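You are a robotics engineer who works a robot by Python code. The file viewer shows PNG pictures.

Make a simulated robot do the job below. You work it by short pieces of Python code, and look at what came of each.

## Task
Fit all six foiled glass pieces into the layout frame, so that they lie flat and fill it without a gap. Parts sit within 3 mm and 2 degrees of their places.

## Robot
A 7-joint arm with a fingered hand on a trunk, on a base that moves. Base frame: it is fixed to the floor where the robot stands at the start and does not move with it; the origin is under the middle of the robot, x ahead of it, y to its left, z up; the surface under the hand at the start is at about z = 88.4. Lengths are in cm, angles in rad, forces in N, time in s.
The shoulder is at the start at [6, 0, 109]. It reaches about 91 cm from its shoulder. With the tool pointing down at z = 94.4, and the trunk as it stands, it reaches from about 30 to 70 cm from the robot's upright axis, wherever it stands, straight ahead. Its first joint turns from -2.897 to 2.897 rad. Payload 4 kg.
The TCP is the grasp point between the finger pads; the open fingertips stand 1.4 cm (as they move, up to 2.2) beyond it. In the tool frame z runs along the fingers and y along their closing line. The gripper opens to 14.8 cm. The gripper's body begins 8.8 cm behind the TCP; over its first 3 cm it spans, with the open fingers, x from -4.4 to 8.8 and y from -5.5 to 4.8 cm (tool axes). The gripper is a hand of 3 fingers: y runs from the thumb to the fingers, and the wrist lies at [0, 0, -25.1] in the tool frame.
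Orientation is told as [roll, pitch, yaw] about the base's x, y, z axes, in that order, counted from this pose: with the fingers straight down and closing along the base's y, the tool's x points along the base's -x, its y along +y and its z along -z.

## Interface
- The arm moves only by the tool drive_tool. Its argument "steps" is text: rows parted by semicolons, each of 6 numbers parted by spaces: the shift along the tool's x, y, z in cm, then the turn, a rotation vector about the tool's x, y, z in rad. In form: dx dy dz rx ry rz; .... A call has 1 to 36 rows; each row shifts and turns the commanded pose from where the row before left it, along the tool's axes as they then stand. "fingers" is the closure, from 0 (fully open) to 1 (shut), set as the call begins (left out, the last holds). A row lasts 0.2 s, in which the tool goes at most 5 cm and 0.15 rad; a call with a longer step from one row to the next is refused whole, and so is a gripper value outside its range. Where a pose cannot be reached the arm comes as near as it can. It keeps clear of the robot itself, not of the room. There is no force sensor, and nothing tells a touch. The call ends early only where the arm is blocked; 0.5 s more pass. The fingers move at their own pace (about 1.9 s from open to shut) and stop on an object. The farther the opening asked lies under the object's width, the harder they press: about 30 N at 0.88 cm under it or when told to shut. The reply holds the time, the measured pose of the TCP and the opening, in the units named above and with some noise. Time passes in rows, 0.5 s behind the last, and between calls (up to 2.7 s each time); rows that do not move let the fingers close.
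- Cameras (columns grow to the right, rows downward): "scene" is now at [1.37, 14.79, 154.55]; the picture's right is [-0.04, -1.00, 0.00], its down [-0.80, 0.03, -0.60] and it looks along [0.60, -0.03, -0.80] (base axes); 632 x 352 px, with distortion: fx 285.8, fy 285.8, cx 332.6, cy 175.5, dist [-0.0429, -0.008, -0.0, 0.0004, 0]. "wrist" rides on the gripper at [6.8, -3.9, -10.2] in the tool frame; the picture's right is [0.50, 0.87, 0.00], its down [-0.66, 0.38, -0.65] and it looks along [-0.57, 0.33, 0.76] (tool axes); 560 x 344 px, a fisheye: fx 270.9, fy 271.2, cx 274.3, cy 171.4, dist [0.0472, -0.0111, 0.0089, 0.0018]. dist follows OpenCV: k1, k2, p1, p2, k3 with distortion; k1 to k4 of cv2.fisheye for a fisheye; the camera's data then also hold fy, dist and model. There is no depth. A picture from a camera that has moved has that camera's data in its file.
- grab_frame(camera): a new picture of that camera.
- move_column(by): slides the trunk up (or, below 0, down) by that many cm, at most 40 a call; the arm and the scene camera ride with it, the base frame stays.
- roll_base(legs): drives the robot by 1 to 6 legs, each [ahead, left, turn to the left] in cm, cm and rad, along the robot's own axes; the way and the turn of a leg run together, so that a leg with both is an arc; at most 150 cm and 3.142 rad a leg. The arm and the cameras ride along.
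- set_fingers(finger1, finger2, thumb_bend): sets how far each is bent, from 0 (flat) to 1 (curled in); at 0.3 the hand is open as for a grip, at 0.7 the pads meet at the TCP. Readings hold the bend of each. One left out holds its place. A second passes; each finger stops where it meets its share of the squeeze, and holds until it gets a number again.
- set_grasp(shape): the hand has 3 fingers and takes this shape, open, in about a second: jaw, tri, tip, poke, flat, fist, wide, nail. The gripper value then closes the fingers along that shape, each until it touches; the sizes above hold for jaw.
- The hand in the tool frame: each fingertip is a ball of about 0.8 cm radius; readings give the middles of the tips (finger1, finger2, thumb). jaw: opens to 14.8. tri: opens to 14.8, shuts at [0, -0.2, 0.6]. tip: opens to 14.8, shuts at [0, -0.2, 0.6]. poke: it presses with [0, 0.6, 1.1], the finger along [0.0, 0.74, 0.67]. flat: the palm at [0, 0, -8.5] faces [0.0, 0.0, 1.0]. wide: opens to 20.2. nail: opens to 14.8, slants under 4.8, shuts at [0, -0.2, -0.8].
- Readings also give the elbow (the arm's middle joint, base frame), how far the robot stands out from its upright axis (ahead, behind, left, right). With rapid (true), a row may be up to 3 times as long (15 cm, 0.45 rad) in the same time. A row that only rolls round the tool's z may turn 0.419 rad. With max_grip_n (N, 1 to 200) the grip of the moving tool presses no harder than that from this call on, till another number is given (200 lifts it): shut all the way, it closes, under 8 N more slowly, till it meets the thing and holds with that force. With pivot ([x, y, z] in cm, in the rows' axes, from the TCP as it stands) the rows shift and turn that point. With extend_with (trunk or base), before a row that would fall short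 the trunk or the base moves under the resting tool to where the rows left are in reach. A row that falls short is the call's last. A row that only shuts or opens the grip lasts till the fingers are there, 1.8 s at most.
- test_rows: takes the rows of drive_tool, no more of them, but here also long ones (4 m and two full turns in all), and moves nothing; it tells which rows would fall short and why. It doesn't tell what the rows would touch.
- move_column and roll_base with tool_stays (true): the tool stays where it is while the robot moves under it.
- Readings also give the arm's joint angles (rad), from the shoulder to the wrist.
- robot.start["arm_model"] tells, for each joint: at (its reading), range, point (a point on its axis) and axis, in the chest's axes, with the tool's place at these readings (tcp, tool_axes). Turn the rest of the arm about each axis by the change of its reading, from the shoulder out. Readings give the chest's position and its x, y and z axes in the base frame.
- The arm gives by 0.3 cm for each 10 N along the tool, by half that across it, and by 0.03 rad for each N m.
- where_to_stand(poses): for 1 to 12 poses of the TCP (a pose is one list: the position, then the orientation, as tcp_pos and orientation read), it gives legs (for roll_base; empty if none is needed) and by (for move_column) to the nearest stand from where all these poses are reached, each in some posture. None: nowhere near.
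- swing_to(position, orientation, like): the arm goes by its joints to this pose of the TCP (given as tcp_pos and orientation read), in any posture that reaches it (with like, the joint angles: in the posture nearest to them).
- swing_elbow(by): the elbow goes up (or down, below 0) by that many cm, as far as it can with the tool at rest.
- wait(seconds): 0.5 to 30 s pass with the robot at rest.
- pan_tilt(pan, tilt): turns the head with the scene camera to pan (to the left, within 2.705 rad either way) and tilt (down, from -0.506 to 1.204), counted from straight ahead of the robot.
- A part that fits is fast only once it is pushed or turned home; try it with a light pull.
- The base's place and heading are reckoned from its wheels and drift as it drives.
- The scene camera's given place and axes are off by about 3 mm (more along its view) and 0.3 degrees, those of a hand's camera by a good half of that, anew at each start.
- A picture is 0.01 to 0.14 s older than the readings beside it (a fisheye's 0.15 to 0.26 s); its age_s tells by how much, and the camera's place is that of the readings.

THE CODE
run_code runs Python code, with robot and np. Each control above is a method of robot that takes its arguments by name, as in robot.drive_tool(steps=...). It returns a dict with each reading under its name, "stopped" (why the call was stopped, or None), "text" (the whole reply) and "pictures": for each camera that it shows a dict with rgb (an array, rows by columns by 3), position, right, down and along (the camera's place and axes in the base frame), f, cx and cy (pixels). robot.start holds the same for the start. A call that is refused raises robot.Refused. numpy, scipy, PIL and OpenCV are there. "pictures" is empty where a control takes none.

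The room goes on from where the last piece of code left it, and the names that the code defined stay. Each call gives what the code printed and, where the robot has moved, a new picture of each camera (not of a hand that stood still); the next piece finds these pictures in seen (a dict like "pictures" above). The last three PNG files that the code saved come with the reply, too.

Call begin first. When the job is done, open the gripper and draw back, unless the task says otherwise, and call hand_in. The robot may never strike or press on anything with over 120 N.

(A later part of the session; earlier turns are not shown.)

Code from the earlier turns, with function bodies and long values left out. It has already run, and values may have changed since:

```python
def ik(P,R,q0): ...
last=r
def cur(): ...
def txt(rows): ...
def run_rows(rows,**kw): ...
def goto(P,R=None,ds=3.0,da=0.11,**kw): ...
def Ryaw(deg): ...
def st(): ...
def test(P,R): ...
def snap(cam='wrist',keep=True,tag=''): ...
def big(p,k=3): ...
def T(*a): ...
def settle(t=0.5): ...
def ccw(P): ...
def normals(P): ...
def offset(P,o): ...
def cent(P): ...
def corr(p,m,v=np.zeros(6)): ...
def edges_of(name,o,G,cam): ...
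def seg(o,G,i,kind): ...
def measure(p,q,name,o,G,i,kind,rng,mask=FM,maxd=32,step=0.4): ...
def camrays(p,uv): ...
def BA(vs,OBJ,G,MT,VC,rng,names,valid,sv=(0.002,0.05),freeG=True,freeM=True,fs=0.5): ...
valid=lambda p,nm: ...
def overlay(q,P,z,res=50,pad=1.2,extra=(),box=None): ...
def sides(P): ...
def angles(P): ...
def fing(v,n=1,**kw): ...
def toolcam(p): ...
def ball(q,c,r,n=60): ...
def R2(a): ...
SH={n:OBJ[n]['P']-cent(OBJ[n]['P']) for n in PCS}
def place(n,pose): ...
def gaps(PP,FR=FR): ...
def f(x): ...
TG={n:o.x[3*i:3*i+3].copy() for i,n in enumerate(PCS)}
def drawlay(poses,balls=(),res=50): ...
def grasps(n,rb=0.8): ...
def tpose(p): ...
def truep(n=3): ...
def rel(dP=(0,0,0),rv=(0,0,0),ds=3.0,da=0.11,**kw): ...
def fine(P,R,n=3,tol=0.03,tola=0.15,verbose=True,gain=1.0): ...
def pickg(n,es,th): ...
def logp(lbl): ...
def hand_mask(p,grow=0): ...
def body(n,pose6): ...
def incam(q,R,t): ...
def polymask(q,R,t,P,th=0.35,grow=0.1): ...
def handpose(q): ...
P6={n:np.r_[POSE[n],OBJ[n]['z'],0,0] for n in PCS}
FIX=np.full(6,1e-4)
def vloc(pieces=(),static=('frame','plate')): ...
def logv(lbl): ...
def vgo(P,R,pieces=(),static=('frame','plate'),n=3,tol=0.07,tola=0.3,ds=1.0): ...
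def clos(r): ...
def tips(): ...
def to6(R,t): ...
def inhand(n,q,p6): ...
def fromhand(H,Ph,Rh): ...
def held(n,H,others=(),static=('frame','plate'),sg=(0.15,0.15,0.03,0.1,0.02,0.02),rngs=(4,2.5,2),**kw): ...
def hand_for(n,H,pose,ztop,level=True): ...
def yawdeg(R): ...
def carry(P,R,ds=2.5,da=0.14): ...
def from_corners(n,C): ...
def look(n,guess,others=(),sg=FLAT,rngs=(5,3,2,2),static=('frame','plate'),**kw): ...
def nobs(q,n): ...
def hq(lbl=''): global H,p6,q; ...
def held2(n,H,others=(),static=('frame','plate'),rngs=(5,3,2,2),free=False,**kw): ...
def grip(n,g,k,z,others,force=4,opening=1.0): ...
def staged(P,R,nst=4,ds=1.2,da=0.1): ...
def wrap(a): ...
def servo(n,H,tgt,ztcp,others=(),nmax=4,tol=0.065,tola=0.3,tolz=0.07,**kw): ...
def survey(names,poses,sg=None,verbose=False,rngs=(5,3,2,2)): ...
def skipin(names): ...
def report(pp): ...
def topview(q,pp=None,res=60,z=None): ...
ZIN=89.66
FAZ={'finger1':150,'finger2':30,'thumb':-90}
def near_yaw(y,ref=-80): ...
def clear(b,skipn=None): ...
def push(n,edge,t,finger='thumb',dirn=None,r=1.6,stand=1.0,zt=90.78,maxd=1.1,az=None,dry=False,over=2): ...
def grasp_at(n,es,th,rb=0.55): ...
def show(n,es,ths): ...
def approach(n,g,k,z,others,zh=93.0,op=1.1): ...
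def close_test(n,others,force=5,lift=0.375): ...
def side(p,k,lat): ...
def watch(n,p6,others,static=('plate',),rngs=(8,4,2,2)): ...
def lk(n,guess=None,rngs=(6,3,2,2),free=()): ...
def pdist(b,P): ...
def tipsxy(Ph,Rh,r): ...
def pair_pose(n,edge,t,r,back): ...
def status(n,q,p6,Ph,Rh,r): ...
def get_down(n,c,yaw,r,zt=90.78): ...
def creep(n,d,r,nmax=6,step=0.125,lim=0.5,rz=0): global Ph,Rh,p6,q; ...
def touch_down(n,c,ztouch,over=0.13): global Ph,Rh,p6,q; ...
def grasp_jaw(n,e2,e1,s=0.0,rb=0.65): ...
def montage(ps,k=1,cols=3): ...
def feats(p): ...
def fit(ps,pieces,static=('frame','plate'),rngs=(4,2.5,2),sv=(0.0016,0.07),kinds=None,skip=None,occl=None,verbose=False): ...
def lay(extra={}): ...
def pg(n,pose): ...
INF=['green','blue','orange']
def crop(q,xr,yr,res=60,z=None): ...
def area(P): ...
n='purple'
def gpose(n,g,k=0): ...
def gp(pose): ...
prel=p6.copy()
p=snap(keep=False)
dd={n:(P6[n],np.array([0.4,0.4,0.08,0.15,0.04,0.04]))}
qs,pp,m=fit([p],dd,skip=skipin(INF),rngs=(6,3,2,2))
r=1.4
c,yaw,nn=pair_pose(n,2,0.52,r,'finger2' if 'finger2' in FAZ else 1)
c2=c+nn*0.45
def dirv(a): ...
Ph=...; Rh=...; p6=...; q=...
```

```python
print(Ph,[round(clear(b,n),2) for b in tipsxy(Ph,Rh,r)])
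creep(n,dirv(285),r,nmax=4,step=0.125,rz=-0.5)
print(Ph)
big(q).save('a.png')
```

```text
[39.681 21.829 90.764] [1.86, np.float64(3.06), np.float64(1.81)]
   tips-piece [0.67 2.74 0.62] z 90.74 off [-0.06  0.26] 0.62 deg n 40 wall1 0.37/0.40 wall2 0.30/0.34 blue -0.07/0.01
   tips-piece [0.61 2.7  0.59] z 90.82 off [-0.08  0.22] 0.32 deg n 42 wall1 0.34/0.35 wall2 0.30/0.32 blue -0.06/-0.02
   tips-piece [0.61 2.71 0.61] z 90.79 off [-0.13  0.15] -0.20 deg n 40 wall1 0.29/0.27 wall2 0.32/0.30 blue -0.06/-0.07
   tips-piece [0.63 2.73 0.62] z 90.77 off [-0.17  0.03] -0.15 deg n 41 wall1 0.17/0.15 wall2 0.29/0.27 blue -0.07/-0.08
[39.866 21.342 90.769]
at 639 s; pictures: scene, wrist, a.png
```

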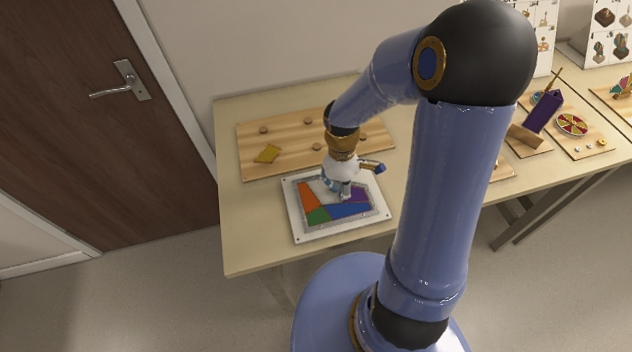

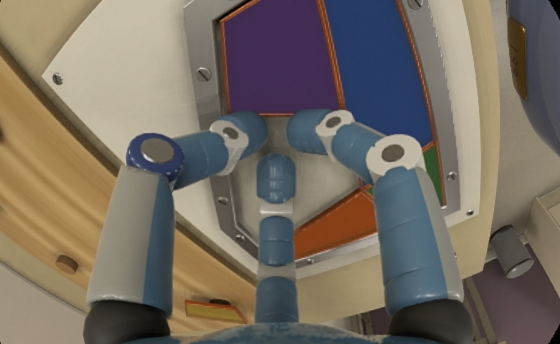

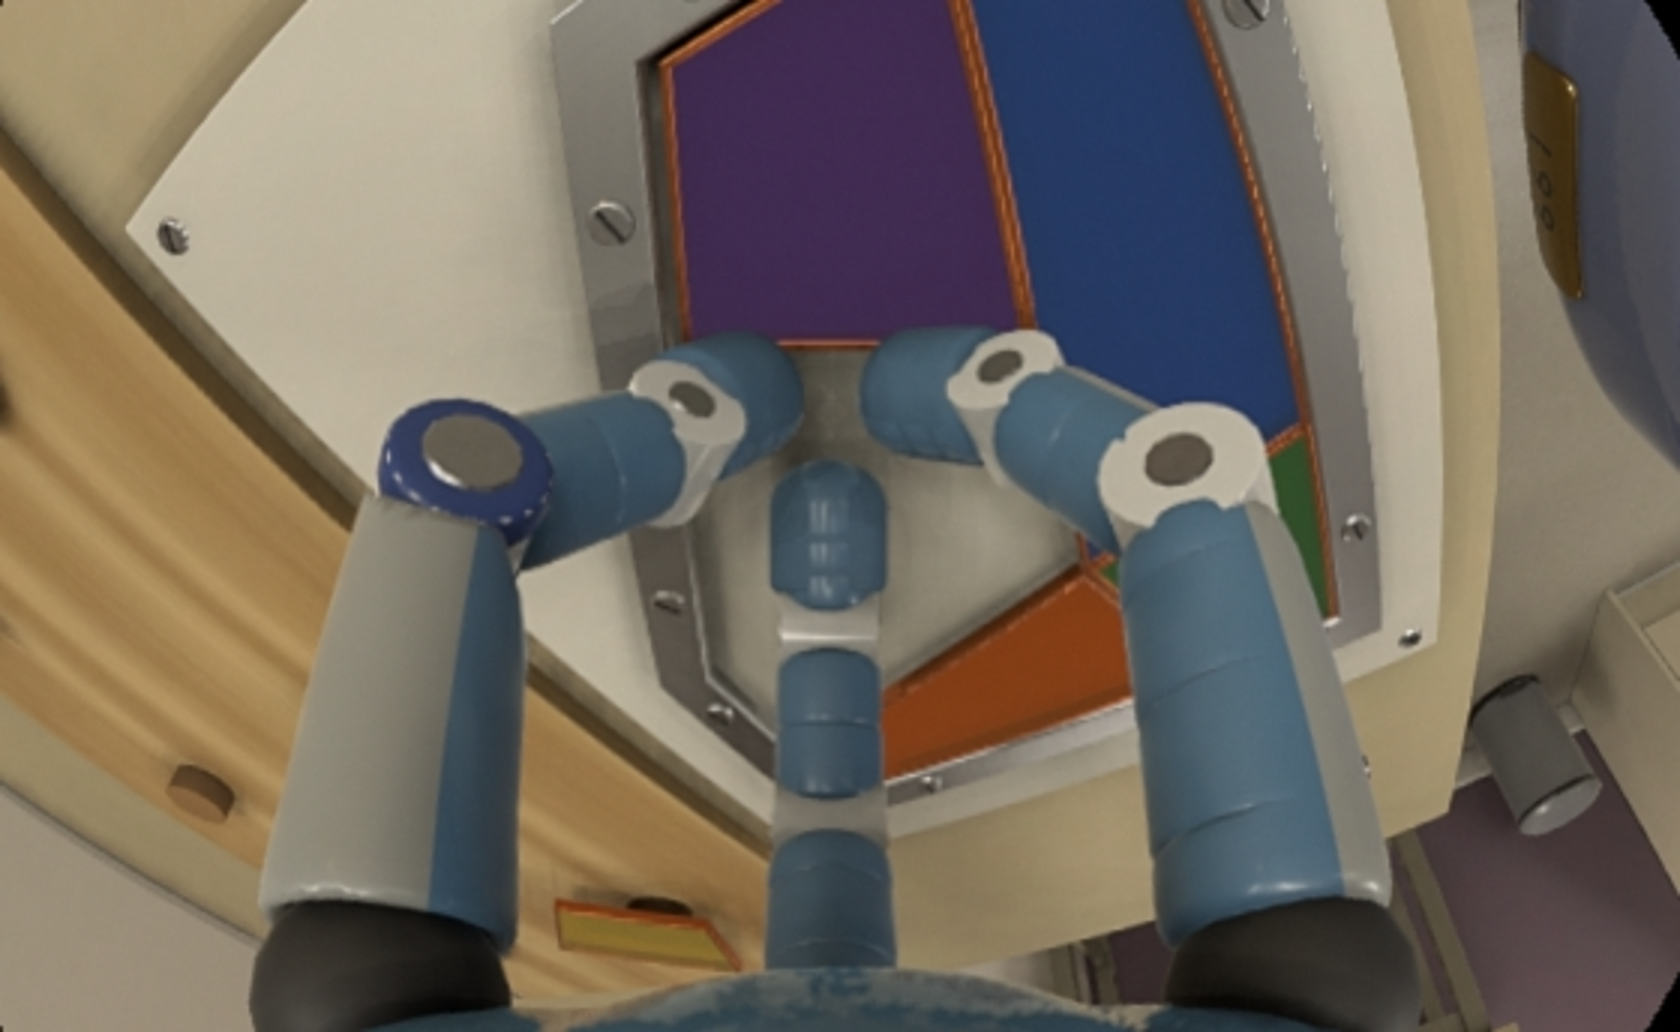

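```python
P6[n][:3]=p6[:3]
rel(np.r_[dirv(65)*0.4,0],ds=0.2);rel((0,0,3.5),ds=0.8)
fing(clos(6.5),2)
qs,pp=survey(INF,[(40,23,96,30),(39,22,96,-60),(39,24,96,-150)])
for i,qq in enumerate(qs): topview(qq,pp,res=45).save('abc'[i]+'.png')
```

```text
green   off [-0.16  0.1 ] 0.16 deg z 89.63 tilt [-0.6 -0.3]
  blue    off [-0.1   0.11] -0.05 deg z 89.64 tilt [-0.   0.1]
  orange  off [0.09 0.14] 0.19 deg z 89.64 tilt [-0.2  0.2]
  purple  off [-0.18  0.04] -0.05 deg z 89.64 tilt [ 0.1 -0.2]
      ('green', 'wall0') [-0.02  0.  ]
      ('blue', 'wall0') [0.02 0.01]
      ('blue', 'wall1') [0.23 0.23]
      ('purple', 'wall1') [0.18 0.16]
      ('purple', 'wall2') [0.3  0.29]
      ('orange', 'wall3') [0.07 0.08]
      ('orange', 'wall4') [-0.04  0.02]
      ('green', 'wall4') [0.03 0.01]
      ('green', 'blue') [-0.01 -0.03]
      ('blue', 'purple') [-0.08 -0.09]
      ('orange', 'green') [0.26 0.26]
fit 0.08
at 651 s; pictures: scene, wrist, a.png, b.png, c.png
```

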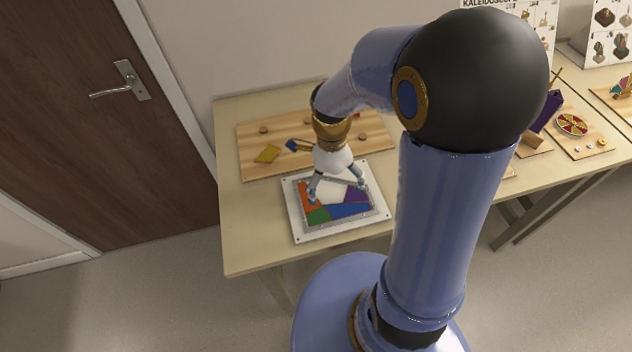

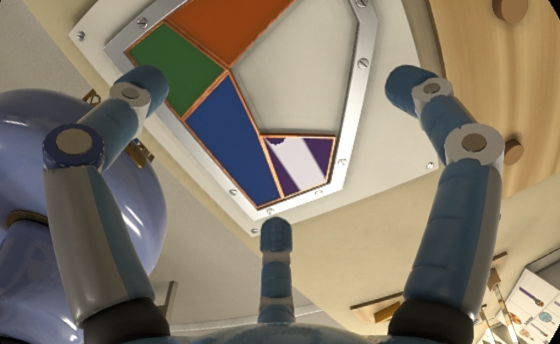

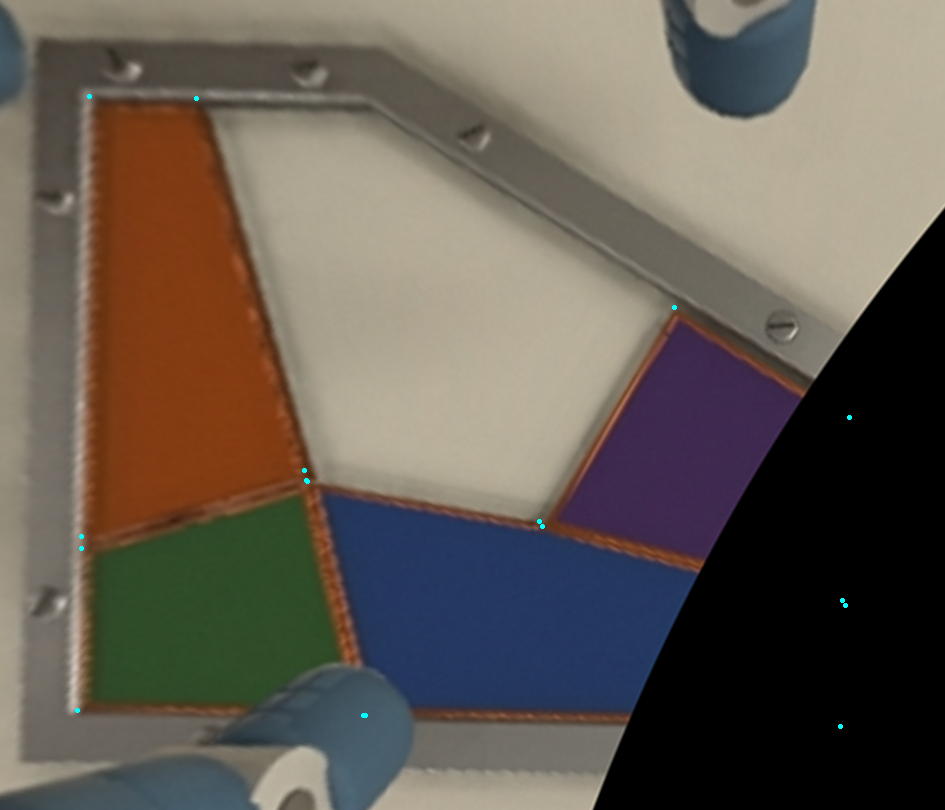

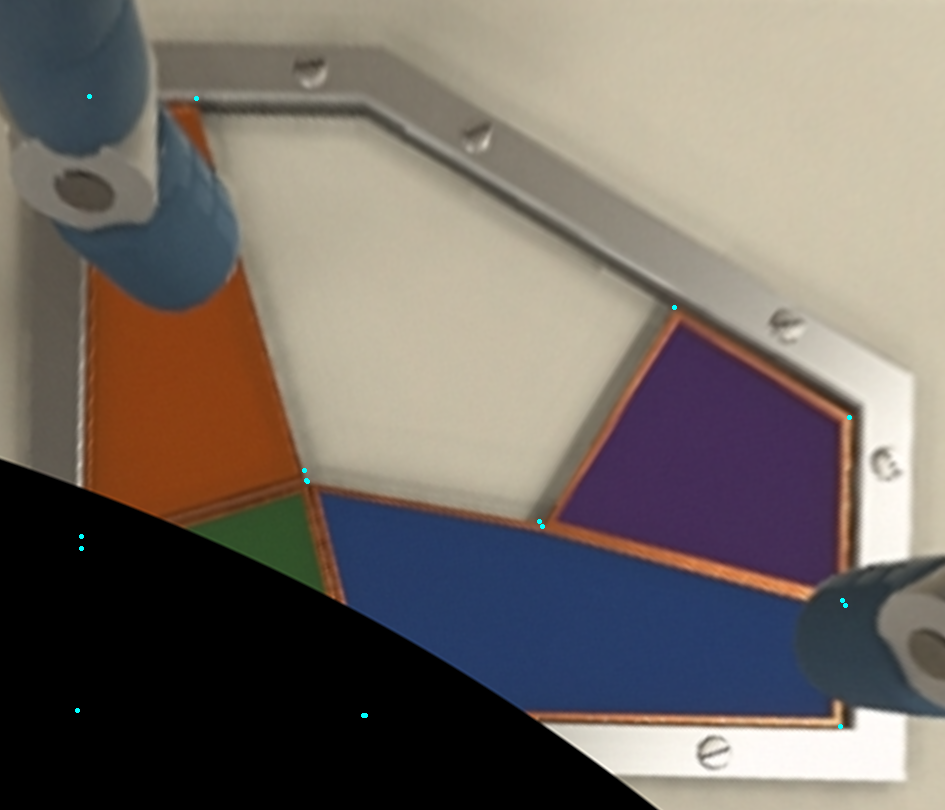

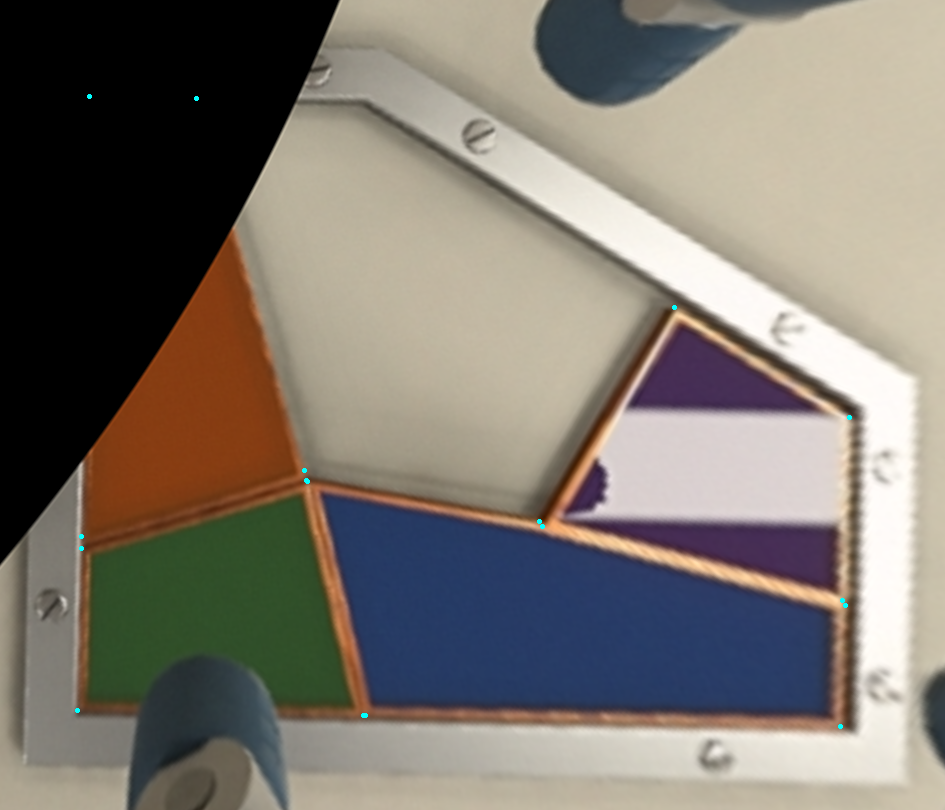

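```python
for m in ('green','blue','purple'): P6[m]=np.r_[pp[m][:3],ZIN,0,0]
P6['orange'][0]=TG['orange'][0]+0.03
import itertools
for n in ('yellow','red'):
    print(n,np.round(np.degrees(np.arctan2(normals(SH[n])[:,1],normals(SH[n])[:,0]))%360))
    for es in itertools.product(range(4),repeat=3):
        if len(set(es))==1: continue
        for th in range(0,120,4):
            try: g=grasp_at(n,es,th,0.6)
            except Exception: continue
            U=np.array([dirv(th+120*k) for k in range(3)]);cs=(U*normals(SH[n])[list(es)]).sum(1)
            mg=min(g['t'].min(),g['rest'].min())
            if mg>0.15 and cs.min()>0.45 and g['r']>0 and g['bc'].min()>0.1:
                print('  ',es,th,'r %.2f'%g['r'],'dev',g['dev'].round(),'t',g['t'].round(1),g['rest'].round(1),'bc',g['bc'].round(2))
```

```text
yellow [158. 227. 316.  46.]
   (0, 1, 3) 116 r 3.73 dev [-42.   9. -50.] t [0.3 1.7 1.7] [5.  4.  5.9] bc [0.1  0.47 0.43]
   (3, 0, 1) 0 r 3.64 dev [-46. -38.  13.] t [1.8 0.7 2.1] [5.8 4.5 3.6] bc [0.41 0.14 0.46]
   (3, 0, 1) 4 r 3.57 dev [-42. -34.  17.] t [1.9 1.1 2.5] [5.8 4.1 3.2] bc [0.39 0.17 0.44]
   (3, 0, 1) 8 r 3.53 dev [-38. -30.  21.] t [1.9 1.5 2.9] [5.7 3.7 2.8] bc [0.38 0.2  0.42]
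   (3, 0, 1) 12 r 3.50 dev [-34. -26.  25.] t [2.  1.9 3.2] [5.6 3.3 2.5] bc [0.37 0.24 0.39]
   (3, 0, 1) 16 r 3.49 dev [-30. -22.  29.] t [2.1 2.3 3.6] [5.6 2.9 2.1] bc [0.37 0.27 0.36]
   (3, 0, 1) 20 r 3.49 dev [-26. -18.  33.] t [2.2 2.7 3.9] [5.5 2.5 1.8] bc [0.38 0.3  0.32]
   (3, 0, 1) 24 r 3.51 dev [-22. -14.  37.] t [2.2 3.1 4.3] [5.4 2.1 1.4] bc [0.39 0.32 0.28]
   (3, 0, 1) 28 r 3.55 dev [-18. -10.  41.] t [2.3 3.5 4.6] [5.3 1.7 1.1] bc [0.41 0.34 0.25]
   (3, 0, 1) 32 r 3.61 dev [-14.  -6.  45.] t [2.4 3.9 5. ] [5.3 1.3 0.7] bc [0.44 0.35 0.21]
   (3, 0, 1) 36 r 3.69 dev [-10.  -2.  49.] t [2.4 4.4 5.4] [5.2 0.9 0.3] bc [0.46 0.36 0.17]
   (3, 1, 2) 64 r 3.59 dev [ 18. -43. -12.] t [4.  0.4 1.2] [3.6 5.3 3.6] bc [0.46 0.29 0.25]
   (3, 1, 2) 68 r 3.54 dev [ 22. -39.  -8.] t [4.2 0.6 1.6] [3.4 5.1 3.2] bc [0.44 0.3  0.27]
   (3, 1, 2) 72 r 3.51 dev [ 26. -35.  -4.] t [4.4 0.8 2. ] [3.2 4.9 2.8] bc [0.41 0.32 0.27]
   (3, 1, 2) 76 r 3.50 dev [ 30. -31.  -0.] t [4.6 1.  2.4] [3.  4.7 2.5] bc [0.39 0.33 0.28]
   (3, 1, 2) 80 r 3.51 dev [ 34. -27.   4.] t [4.8 1.2 2.7] [2.8 4.5 2.1] bc [0.37 0.35 0.28]
   (3, 1, 2) 84 r 3.53 dev [ 38. -23.   8.] t [5.1 1.4 3.1] [2.6 4.2 1.7] bc [0.35 0.38 0.27]
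   (3, 1, 2) 88 r 3.57 dev [ 42. -19.  12.] t [5.3 1.7 3.5] [2.4 4.  1.3] bc [0.33 0.4  0.27]
   (3, 1, 2) 92 r 3.63 dev [ 46. -15.  16.] t [5.5 1.9 3.9] [2.1 3.8 1. ] bc [0.32 0.42 0.26]
   (3, 1, 2) 96 r 3.71 dev [ 50. -11.  20.] t [5.7 2.1 4.3] [1.9 3.6 0.6] bc [0.31 0.45 0.24]
red [248. 278.  26. 158.]
   (2, 3, 0) 0 r 3.30 dev [-26. -38.  -8.] t [2.5 3.  1.5] [6.3 4.7 1.9] bc [0.4  0.32 0.28]
   (2, 3, 0) 4 r 3.21 dev [-22. -34.  -4.] t [2.6 3.3 1.8] [6.1 4.4 1.6] bc [0.39 0.33 0.27]
   (2, 3, 0) 8 r 3.14 dev [-18. -30.  -0.] t [2.8 3.6 2.1] [6.  4.1 1.3] bc [0.39 0.35 0.26]
   (2, 3, 0) 12 r 3.09 dev [-14. -26.   4.] t [2.9 3.8 2.4] [5.8 3.8 1. ] bc [0.4  0.36 0.24]
   (2, 3, 0) 16 r 3.05 dev [-10. -22.   8.] t [3.1 4.1 2.6] [5.7 3.6 0.7] bc [0.4  0.37 0.23]
   (2, 3, 0) 20 r 3.03 dev [ -6. -18.  12.] t [3.2 4.4 2.9] [5.6 3.3 0.5] bc [0.41 0.38 0.21]
   (2, 3, 0) 24 r 3.02 dev [ -2. -14.  16.] t [3.3 4.6 3.2] [5.4 3.1 0.2] bc [0.42 0.39 0.19]
   (2, 3, 1) 36 r 3.03 dev [10. -2. -2.] t [3.9 5.3 0.2] [4.9 2.4 3.4] bc [0.45 0.37 0.18]
   (2, 3, 1) 40 r 3.05 dev [14.  2.  2.] t [4.1 5.5 0.4] [4.7 2.2 3.2] bc [0.45 0.36 0.19]
   (2, 3, 1) 44 r 3.08 dev [18.  6.  6.] t [4.3 5.7 0.7] [4.5 2.  2.9] bc [0.45 0.35 0.2 ]
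   (2, 3, 1) 48 r 3.12 dev [22. 10. 10.] t [4.5 5.9 0.9] [4.2 1.8 2.7] bc [0.45 0.34 0.21]
   (2, 3, 1) 52 r 3.19 dev [26. 14. 14.] t [4.8 6.1 1.2] [4.  1.6 2.4] bc [0.44 0.34 0.22]
   (2, 3, 1) 56 r 3.27 dev [30. 18. 18.] t [5.  6.3 1.4] [3.8 1.4 2.2] bc [0.44 0.33 0.23]
   (2, 3, 1) 60 r 3.37 dev [34. 22. 22.] t [5.3 6.5 1.7] [3.5 1.2 1.9] bc [0.43 0.33 0.24]
   (2, 3, 1) 64 r 3.50 dev [38. 26. 26.] t [5.5 6.7 2. ] [3.2 0.9 1.6] bc [0.42 0.33 0.25]
   (2, 3, 1) 68 r 3.66 dev [42. 30. 30.] t [5.8 7.  2.4] [2.9 0.7 1.2] bc [0.41 0.33 0.26]
   (2, 3, 1) 72 r 3.85 dev [46. 34. 34.] t [6.2 7.3 2.7] [2.6 0.4 0.9] bc [0.4  0.33 0.26]
   (3, 0, 2) 108 r 3.73 dev [-50. -20. -38.] t [1.9 0.5 1.9] [5.8 2.9 6.8] bc [0.27 0.31 0.42]
   (3, 0, 2) 112 r 3.56 dev [-46. -16. -34.] t [2.3 0.9 2.1] [5.4 2.5 6.6] bc [0.29 0.3  0.41]
   (3, 0, 2) 116 r 3.42 dev [-42. -12. -30.] t [2.6 1.2 2.3] [5.  2.2 6.4] bc [0.3  0.29 0.4 ]
at 651 s; pictures: none, as the robot has not moved
```

```python
n='yellow'
for s in (-0.45,0.45): g=grasp_jaw(n,3,1,s)
best=None
P=SH[n];mid=(P[3]+P[0])/2;uu=-normals(P)[3];vv=np.array([-uu[1],uu[0]]);s=mid@vv;print(s)
g=grasp_jaw(n,3,1,s);c,yaw=gpose(n,g,0);print(c,yaw)
carry([c[0],c[1],95],Ryaw(yaw),ds=3);fing(clos(g['r']+1.0),2);settle()
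q,p6=look(n,P6[n],[],static=('plate','frame'),skip=skipin(INF));print(nobs(q,n),p6[:3]-P6[n][:3])
big(q).save('a.png');overlay(q,place(n,p6[:3]),p6[3]).save('b.png')
```

```text
yellow r 4.10 c [0.298 0.964] margins [(np.float64(1.9), np.float64(3.8)), (np.float64(0.3), np.float64(7.4)), (np.float64(7.4), np.float64(0.3))] bary [0.48 0.32 0.2 ]
yellow r 4.10 c [0.952 0.345] margins [(np.float64(2.8), np.float64(2.9)), (np.float64(-0.6), np.float64(8.3)), (np.float64(6.5), np.float64(1.2))] bary [0.48 0.2  0.32]
-0.4524492437251543
yellow r 4.10 c [0.297 0.966] margins [(np.float64(1.9), np.float64(3.8)), (np.float64(0.3), np.float64(7.4)), (np.float64(7.4), np.float64(0.3))] bary [0.48 0.32 0.2 ]
[58.283 38.542] -43.67222364522081
  look yellow [57.966 37.621] yaw -0.05 z 90.30 tilt [-0. -0.] | hand [58.278 38.566 94.975] -43.52 fit 0.24
{(0, 'in'): 16, (0, 'bot'): 18, (1, 'in'): 18, (1, 'bot'): 20, (2, 'in'): 15, (2, 'top'): 16, (3, 'in'): 26, (3, 'top'): 28} [-0.02   0.045 -0.001]
at 657 s; pictures: scene, wrist, a.png, b.png
```

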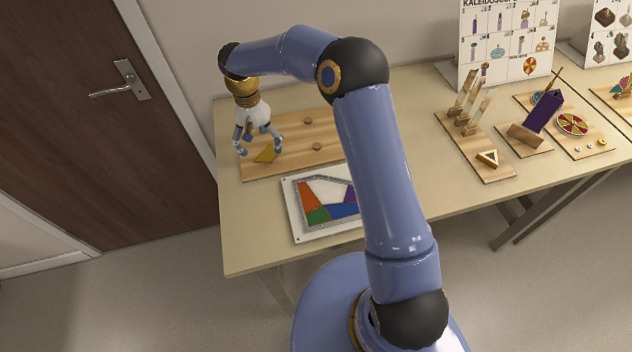

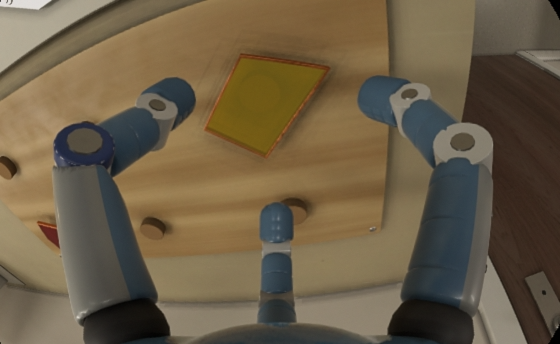

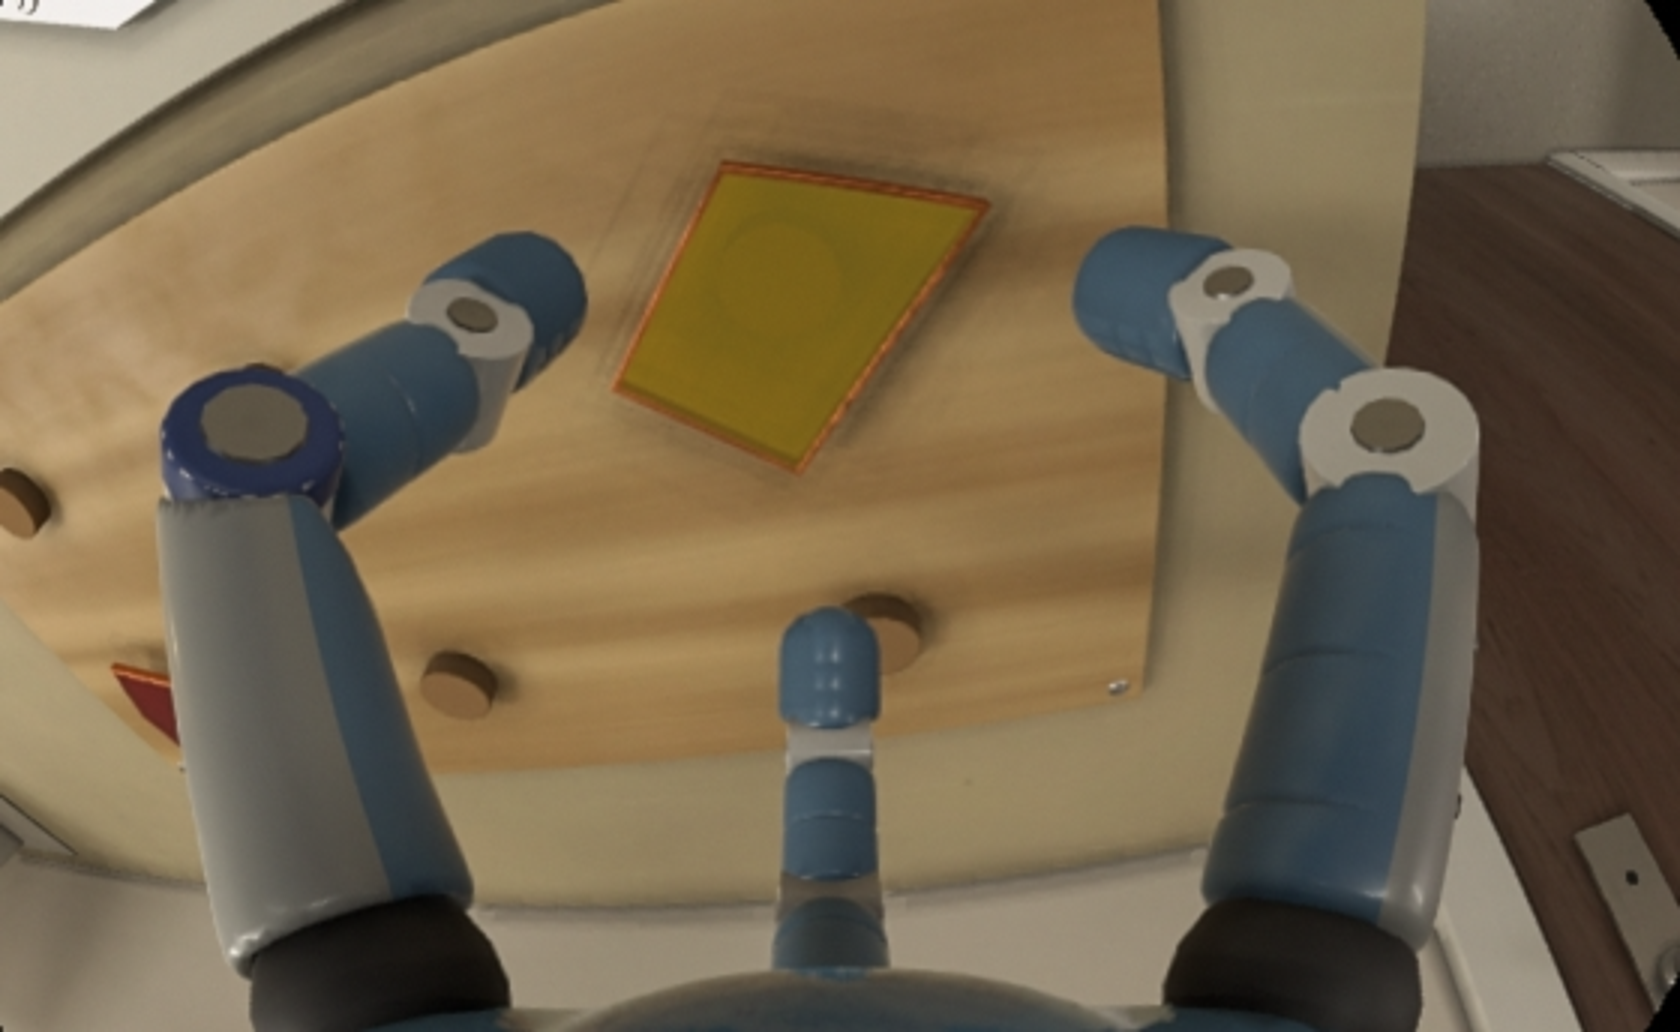

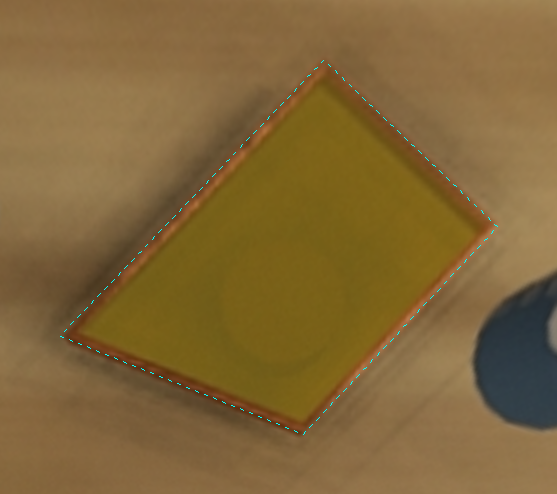

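```python
P6[n][:3]=(P6[n][:3]+p6[:3])/2
g=grasp_jaw(n,3,1,s,rb=0.6);c,yaw=gpose(n,g,0);z=90.63
c=c+uu*0.03
Pt=handpose(q)[0];rel(np.r_[c,z+1.6]-Pt,ds=0.6);settle();Pt,Rt,q,m=vloc([n],('plate',));print(Pt,cur()[0]);rel(np.r_[c,z+0.15]-Pt,ds=0.4)
Pt,Rt,q=vgo([c[0],c[1],z],Ryaw(yaw),[n],('plate',),n=3);print(cur()[0]);tips()
q,p6=watch(n,P6[n],[])
big(q).save('a.png')
```

```text
yellow r 4.04 c [0.285 0.954] margins [(np.float64(1.9), np.float64(3.8)), (np.float64(0.3), np.float64(7.3)), (np.float64(7.3), np.float64(0.3))] bary [0.48 0.32 0.2 ]
[58.254 38.548 92.2  ] [58.24 38.55 92.12]
  err [-0.018 -0.042 -0.053] [ 0.278 -0.232 -0.153] fit 0.20
[58.31 38.54 90.71]
w 8.61 bend [0.47, 0.47, 0.47] r [5.047 5.138 5.09 ] z [0.58 0.58 0.58]
  t 660.3 yellow [57.973 37.493] yaw -0.1 z 90.41 tilt [-0.   0.2] hand z 90.75 depth at tips [0.32 0.35 0.36] r [5.05 5.14 5.09] fit 0.17 n 153
at 660 s; pictures: scene, wrist, a.png
```

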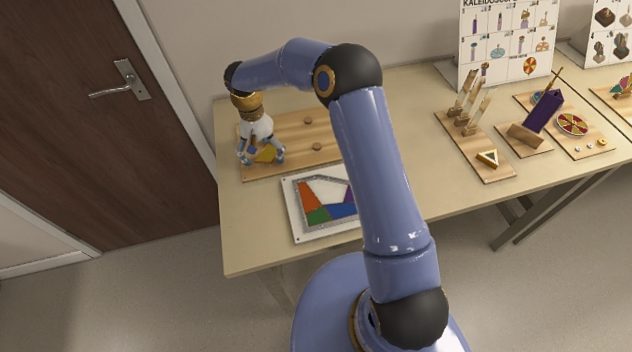

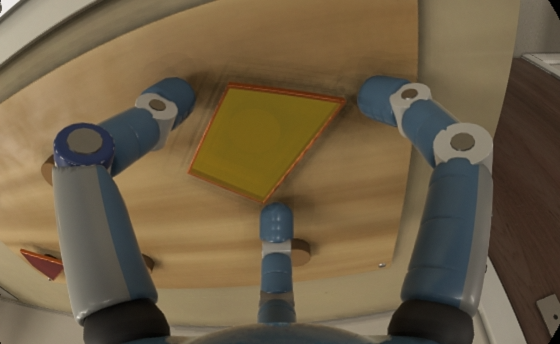

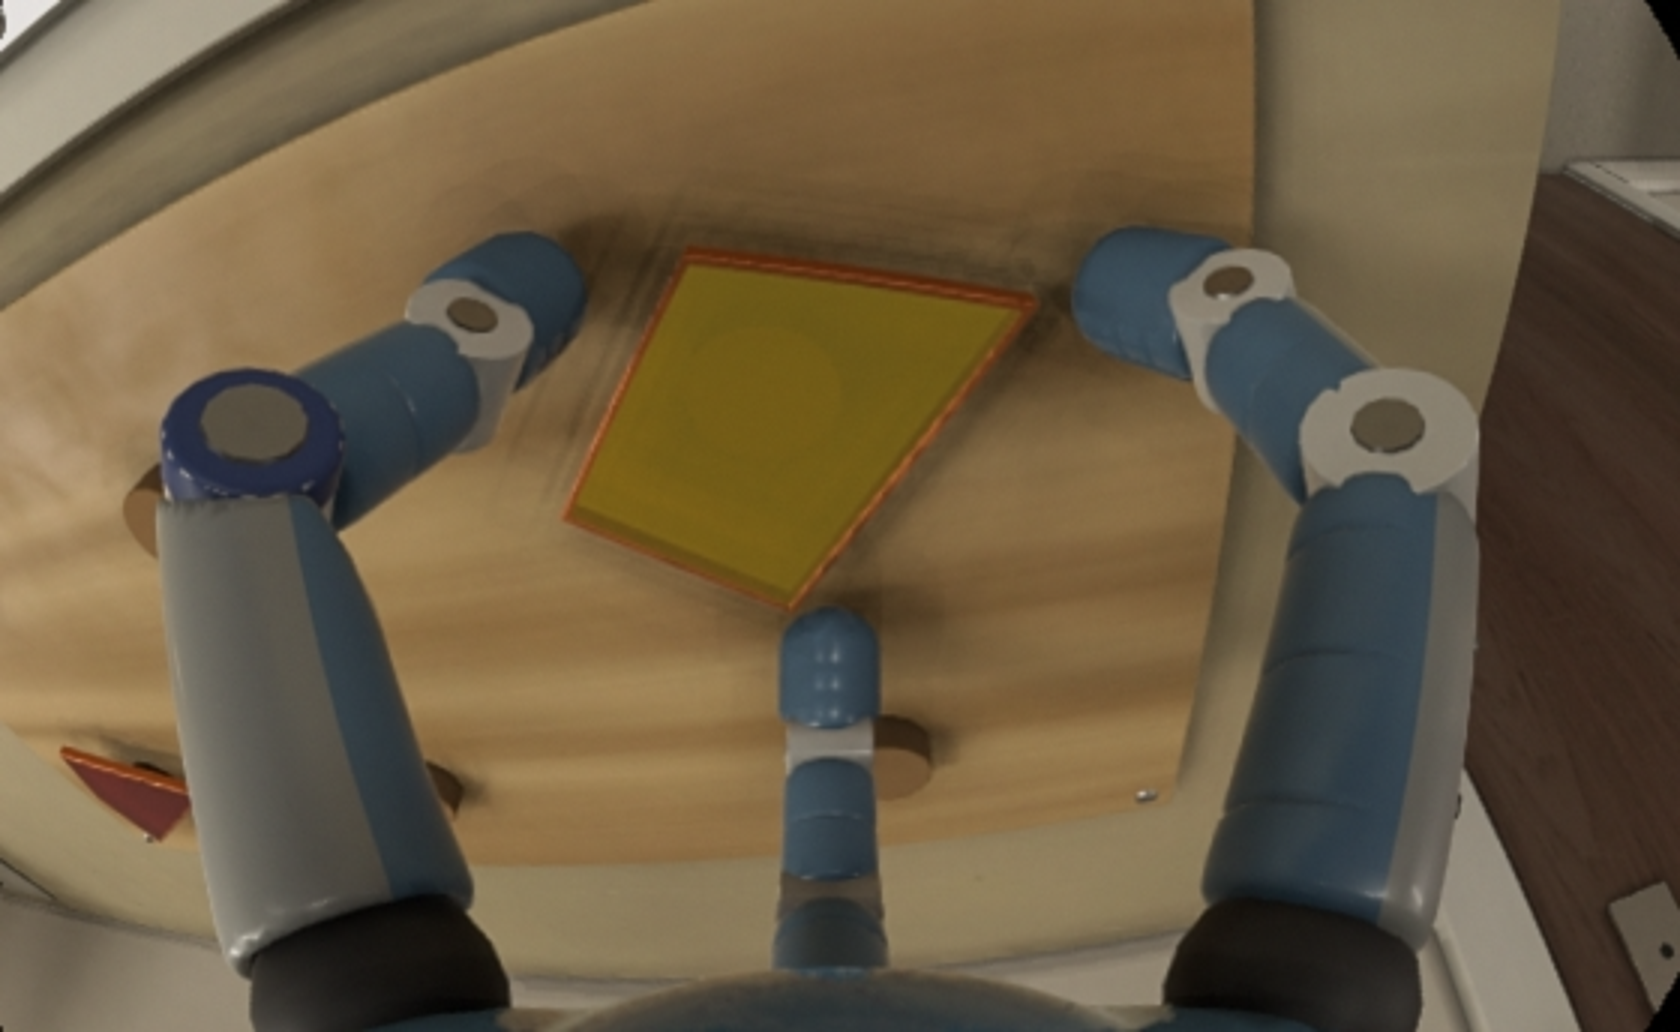

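```python
def intool(n,H): return (np.c_[SH[n],np.zeros(len(SH[n]))]@H[0].T+H[1])
print(intool(n,inhand(n,q,p6)).round(2));print(last['fingertips'])
V=intool(n,inhand(n,q,p6));off=(V[0,0]+V[3,0])/2;print('lateral off',off)
assert abs(off)<0.15
fing(1.0,1,max_grip_n=4);settle();tips()
q,p6=watch(n,p6,[]);print(intool(n,inhand(n,q,p6)).round(2));print(last['fingertips'])
big(q).save('a.png')
```

```text
[[ 3.82  1.41  0.32]
 [ 1.9  -3.47  0.35]
 [-3.79 -3.43  0.37]
 [-3.82  1.38  0.35]]
[[4.39, 2.49, 0.58], [-4.46, 2.55, 0.58], [0.05, -5.09, 0.58]]
lateral off 8.764899789115432e-05
w 6.23 bend [0.55, 0.55, 0.52] r [3.643 3.731 4.01 ] z [0.45 0.61 0.63]
  t 662.1 yellow [57.871 37.424] yaw -0.0 z 90.43 tilt [ 0.3 -0. ] hand z 90.76 depth at tips [0.29 0.32 0.36] r [3.64 3.73 4.01] fit 0.16 n 106
[[ 3.85  1.28  0.29]
 [ 1.92 -3.6   0.35]
 [-3.77 -3.55  0.38]
 [-3.79  1.27  0.33]]
[[3.12, 1.88, 0.45], [-3.13, 2.03, 0.61], [-0.06, -4.01, 0.63]]
at 662 s; pictures: scene, wrist, a.png
```

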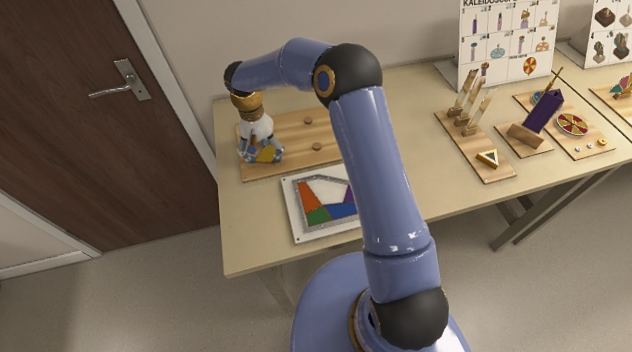

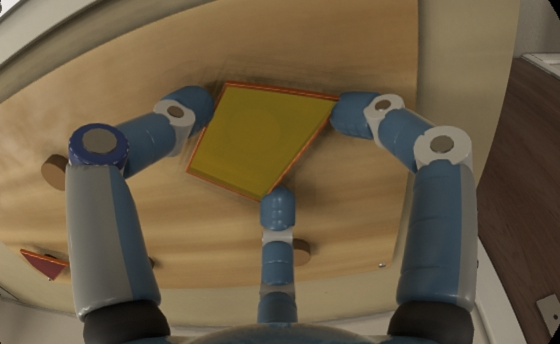

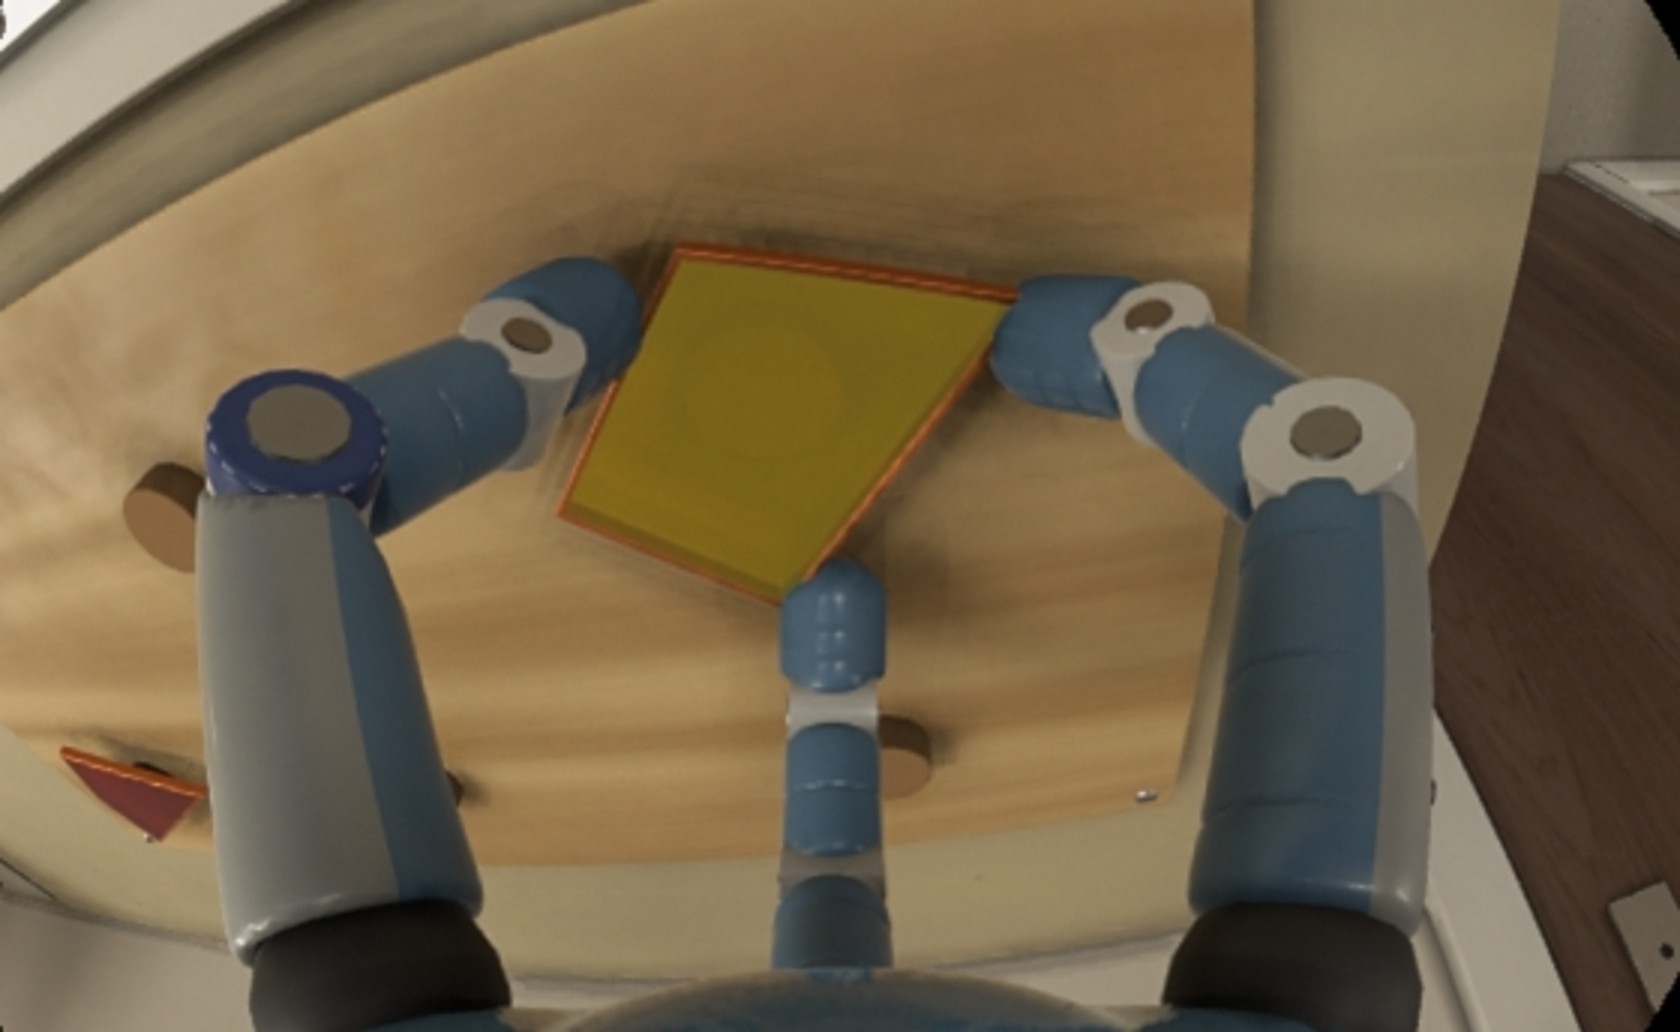

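```python
rel((0,0,0.4),ds=0.15);settle();g0=p6.copy();g0[3]+=0.4
q,p6=watch(n,g0,[])
settle(3);q,p6=watch(n,p6,[]);tips()
big(q).save('a.png')
```

```text
t 663.5 yellow [57.858 37.584] yaw -0.4 z 90.81 tilt [ 0.8 -0.3] hand z 91.13 depth at tips [0.26 0.29 0.38] r [3.54 3.57 4.01] fit 0.15 n 104
  t 666.5 yellow [57.871 37.578] yaw -0.2 z 90.81 tilt [ 1.2 -0.7] hand z 91.13 depth at tips [0.22 0.26 0.41] r [3.48 3.57 4.01] fit 0.15 n 102
w 6.2 bend [0.56, 0.55, 0.52] r [3.484 3.572 4.01 ] z [0.49 0.49 0.63]
at 667 s; pictures: scene, wrist, a.png
```

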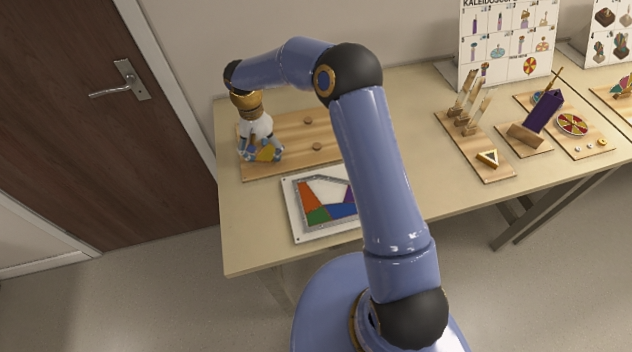

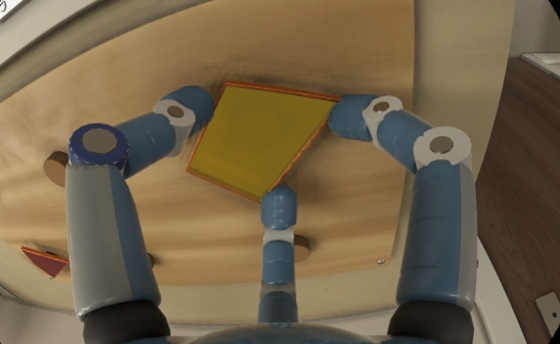

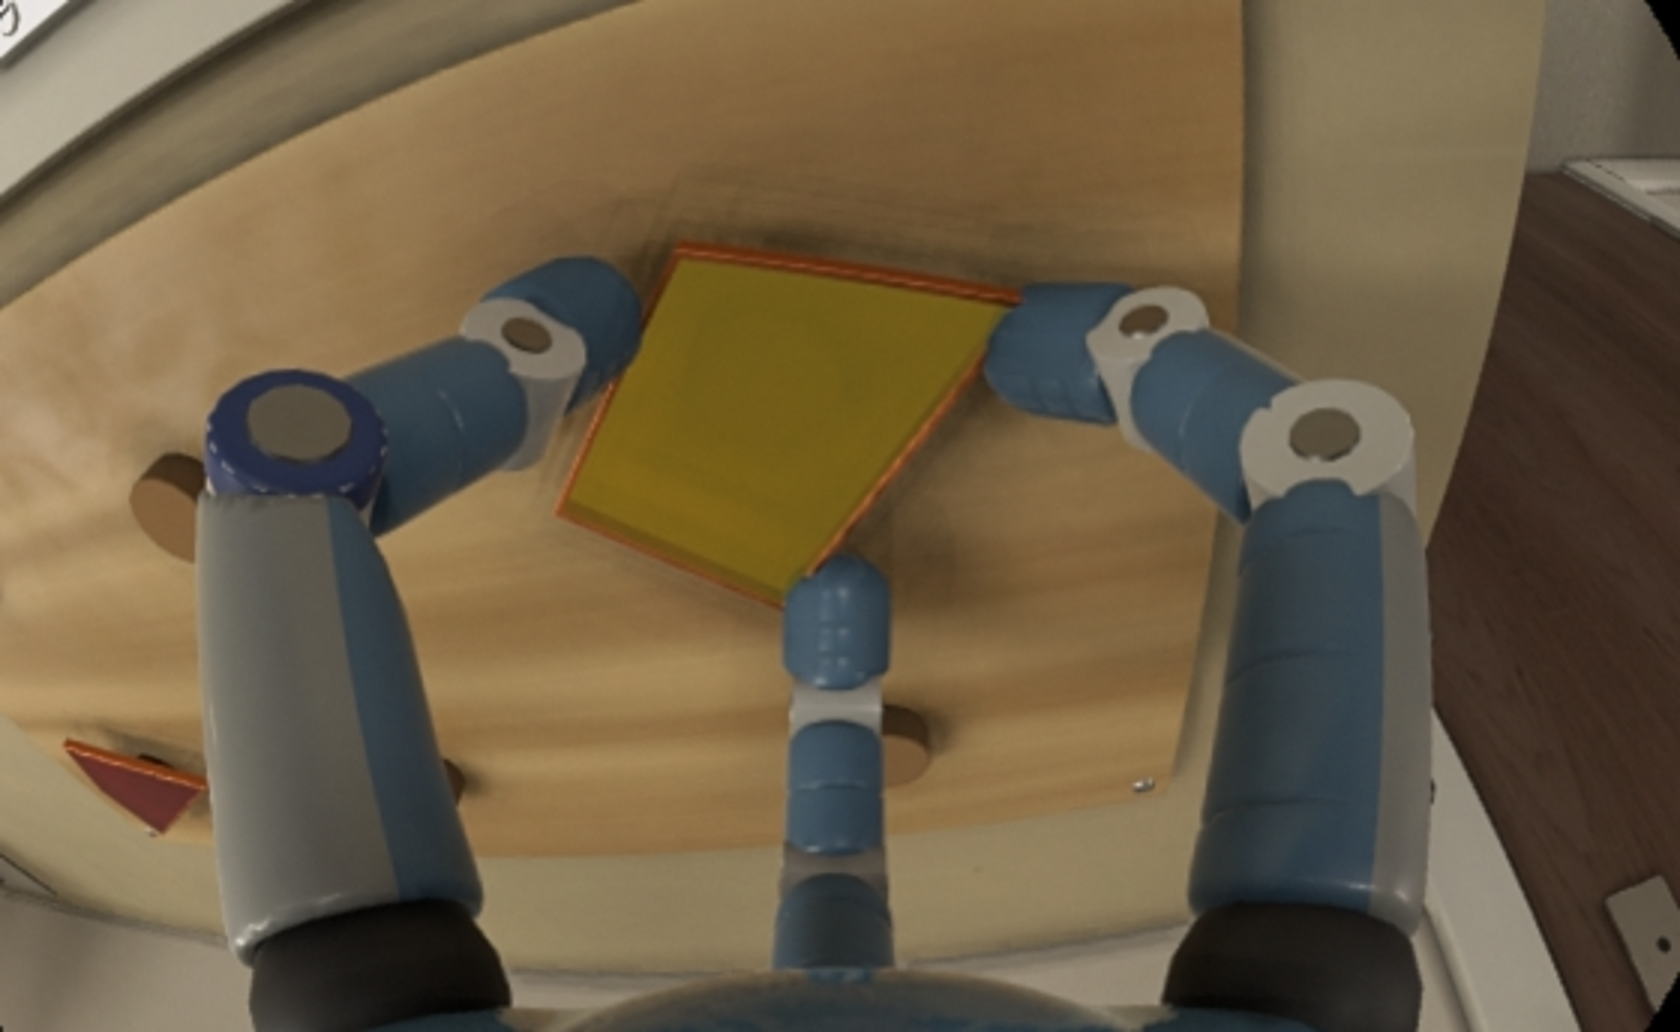

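```python
for i in range(2):
    settle(3);q,p6=watch(n,p6,[])
print(last['fingertips'])
def gp(pose):
    d={m:place(m,P6[m][:3]) for m in INF if m!=n};d[n]=place(n,pose)
    o={k:np.round(v,2) for k,v in gaps(d) if n in k}
    Po=place('orange',P6['orange'][:3]);o['corner-orange']=round(float((d[n][0]-Po[0])@normals(Po)[0]),2)
    return o
print(gp(TG[n]))
for a,b in ((0,0),(0.1,-0.03),(0.3,-0.06),(0.5,-0.1),(0.7,-0.14)):
    t=TG[n].copy();t[:2]+=dirv(58.2)*a+dirv(-31.8)*b;print(a,b,(t-TG[n])[:2].round(2),gp(t))
```

```text
t 669.5 yellow [57.878 37.581] yaw -0.4 z 90.80 tilt [ 0.5 -0.8] hand z 91.13 depth at tips [0.29 0.27 0.4 ] r [3.5  3.57 4.01] fit 0.16 n 103
  t 672.5 yellow [57.872 37.565] yaw -0.3 z 90.80 tilt [ 0.6 -0.8] hand z 91.13 depth at tips [0.28 0.26 0.4 ] r [3.54 3.57 4.01] fit 0.17 n 104
[[2.96, 1.94, 0.51], [-3.05, 1.86, 0.49], [-0.06, -4.01, 0.63]]
{('yellow', 'wall2'): array([0.12, 0.11]), ('blue', 'yellow'): array([0.09, 0.08]), ('purple', 'yellow'): array([0.06, 0.05]), 'corner-orange': 0.12}
0 0 [0. 0.] {('yellow', 'wall2'): array([0.12, 0.11]), ('blue', 'yellow'): array([0.09, 0.08]), ('purple', 'yellow'): array([0.06, 0.05]), 'corner-orange': 0.12}
0.1 -0.03 [0.03 0.1 ] {('yellow', 'wall2'): array([0.15, 0.14]), ('blue', 'yellow'): array([0.09, 0.08]), ('purple', 'yellow'): array([0.16, 0.15]), 'corner-orange': 0.03}
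0.3 -0.06 [0.11 0.29] {('yellow', 'wall2'): array([0.18, 0.17]), ('blue', 'yellow'): array([0.14, 0.13]), ('purple', 'yellow'): array([0.36, 0.35]), 'corner-orange': -0.12}
0.5 -0.1 [0.18 0.48] {('yellow', 'wall2'): array([0.22, 0.21]), ('blue', 'yellow'): array([0.18, 0.17]), ('purple', 'yellow'): array([0.56, 0.55]), 'corner-orange': -0.29}
0.7 -0.14 [0.25 0.67] {('yellow', 'wall2'): array([0.26, 0.25]), ('blue', 'yellow'): array([0.22, 0.21]), ('purple', 'yellow'): array([0.76, 0.75]), 'corner-orange': -0.45}
at 673 s; pictures: scene, wrist
```

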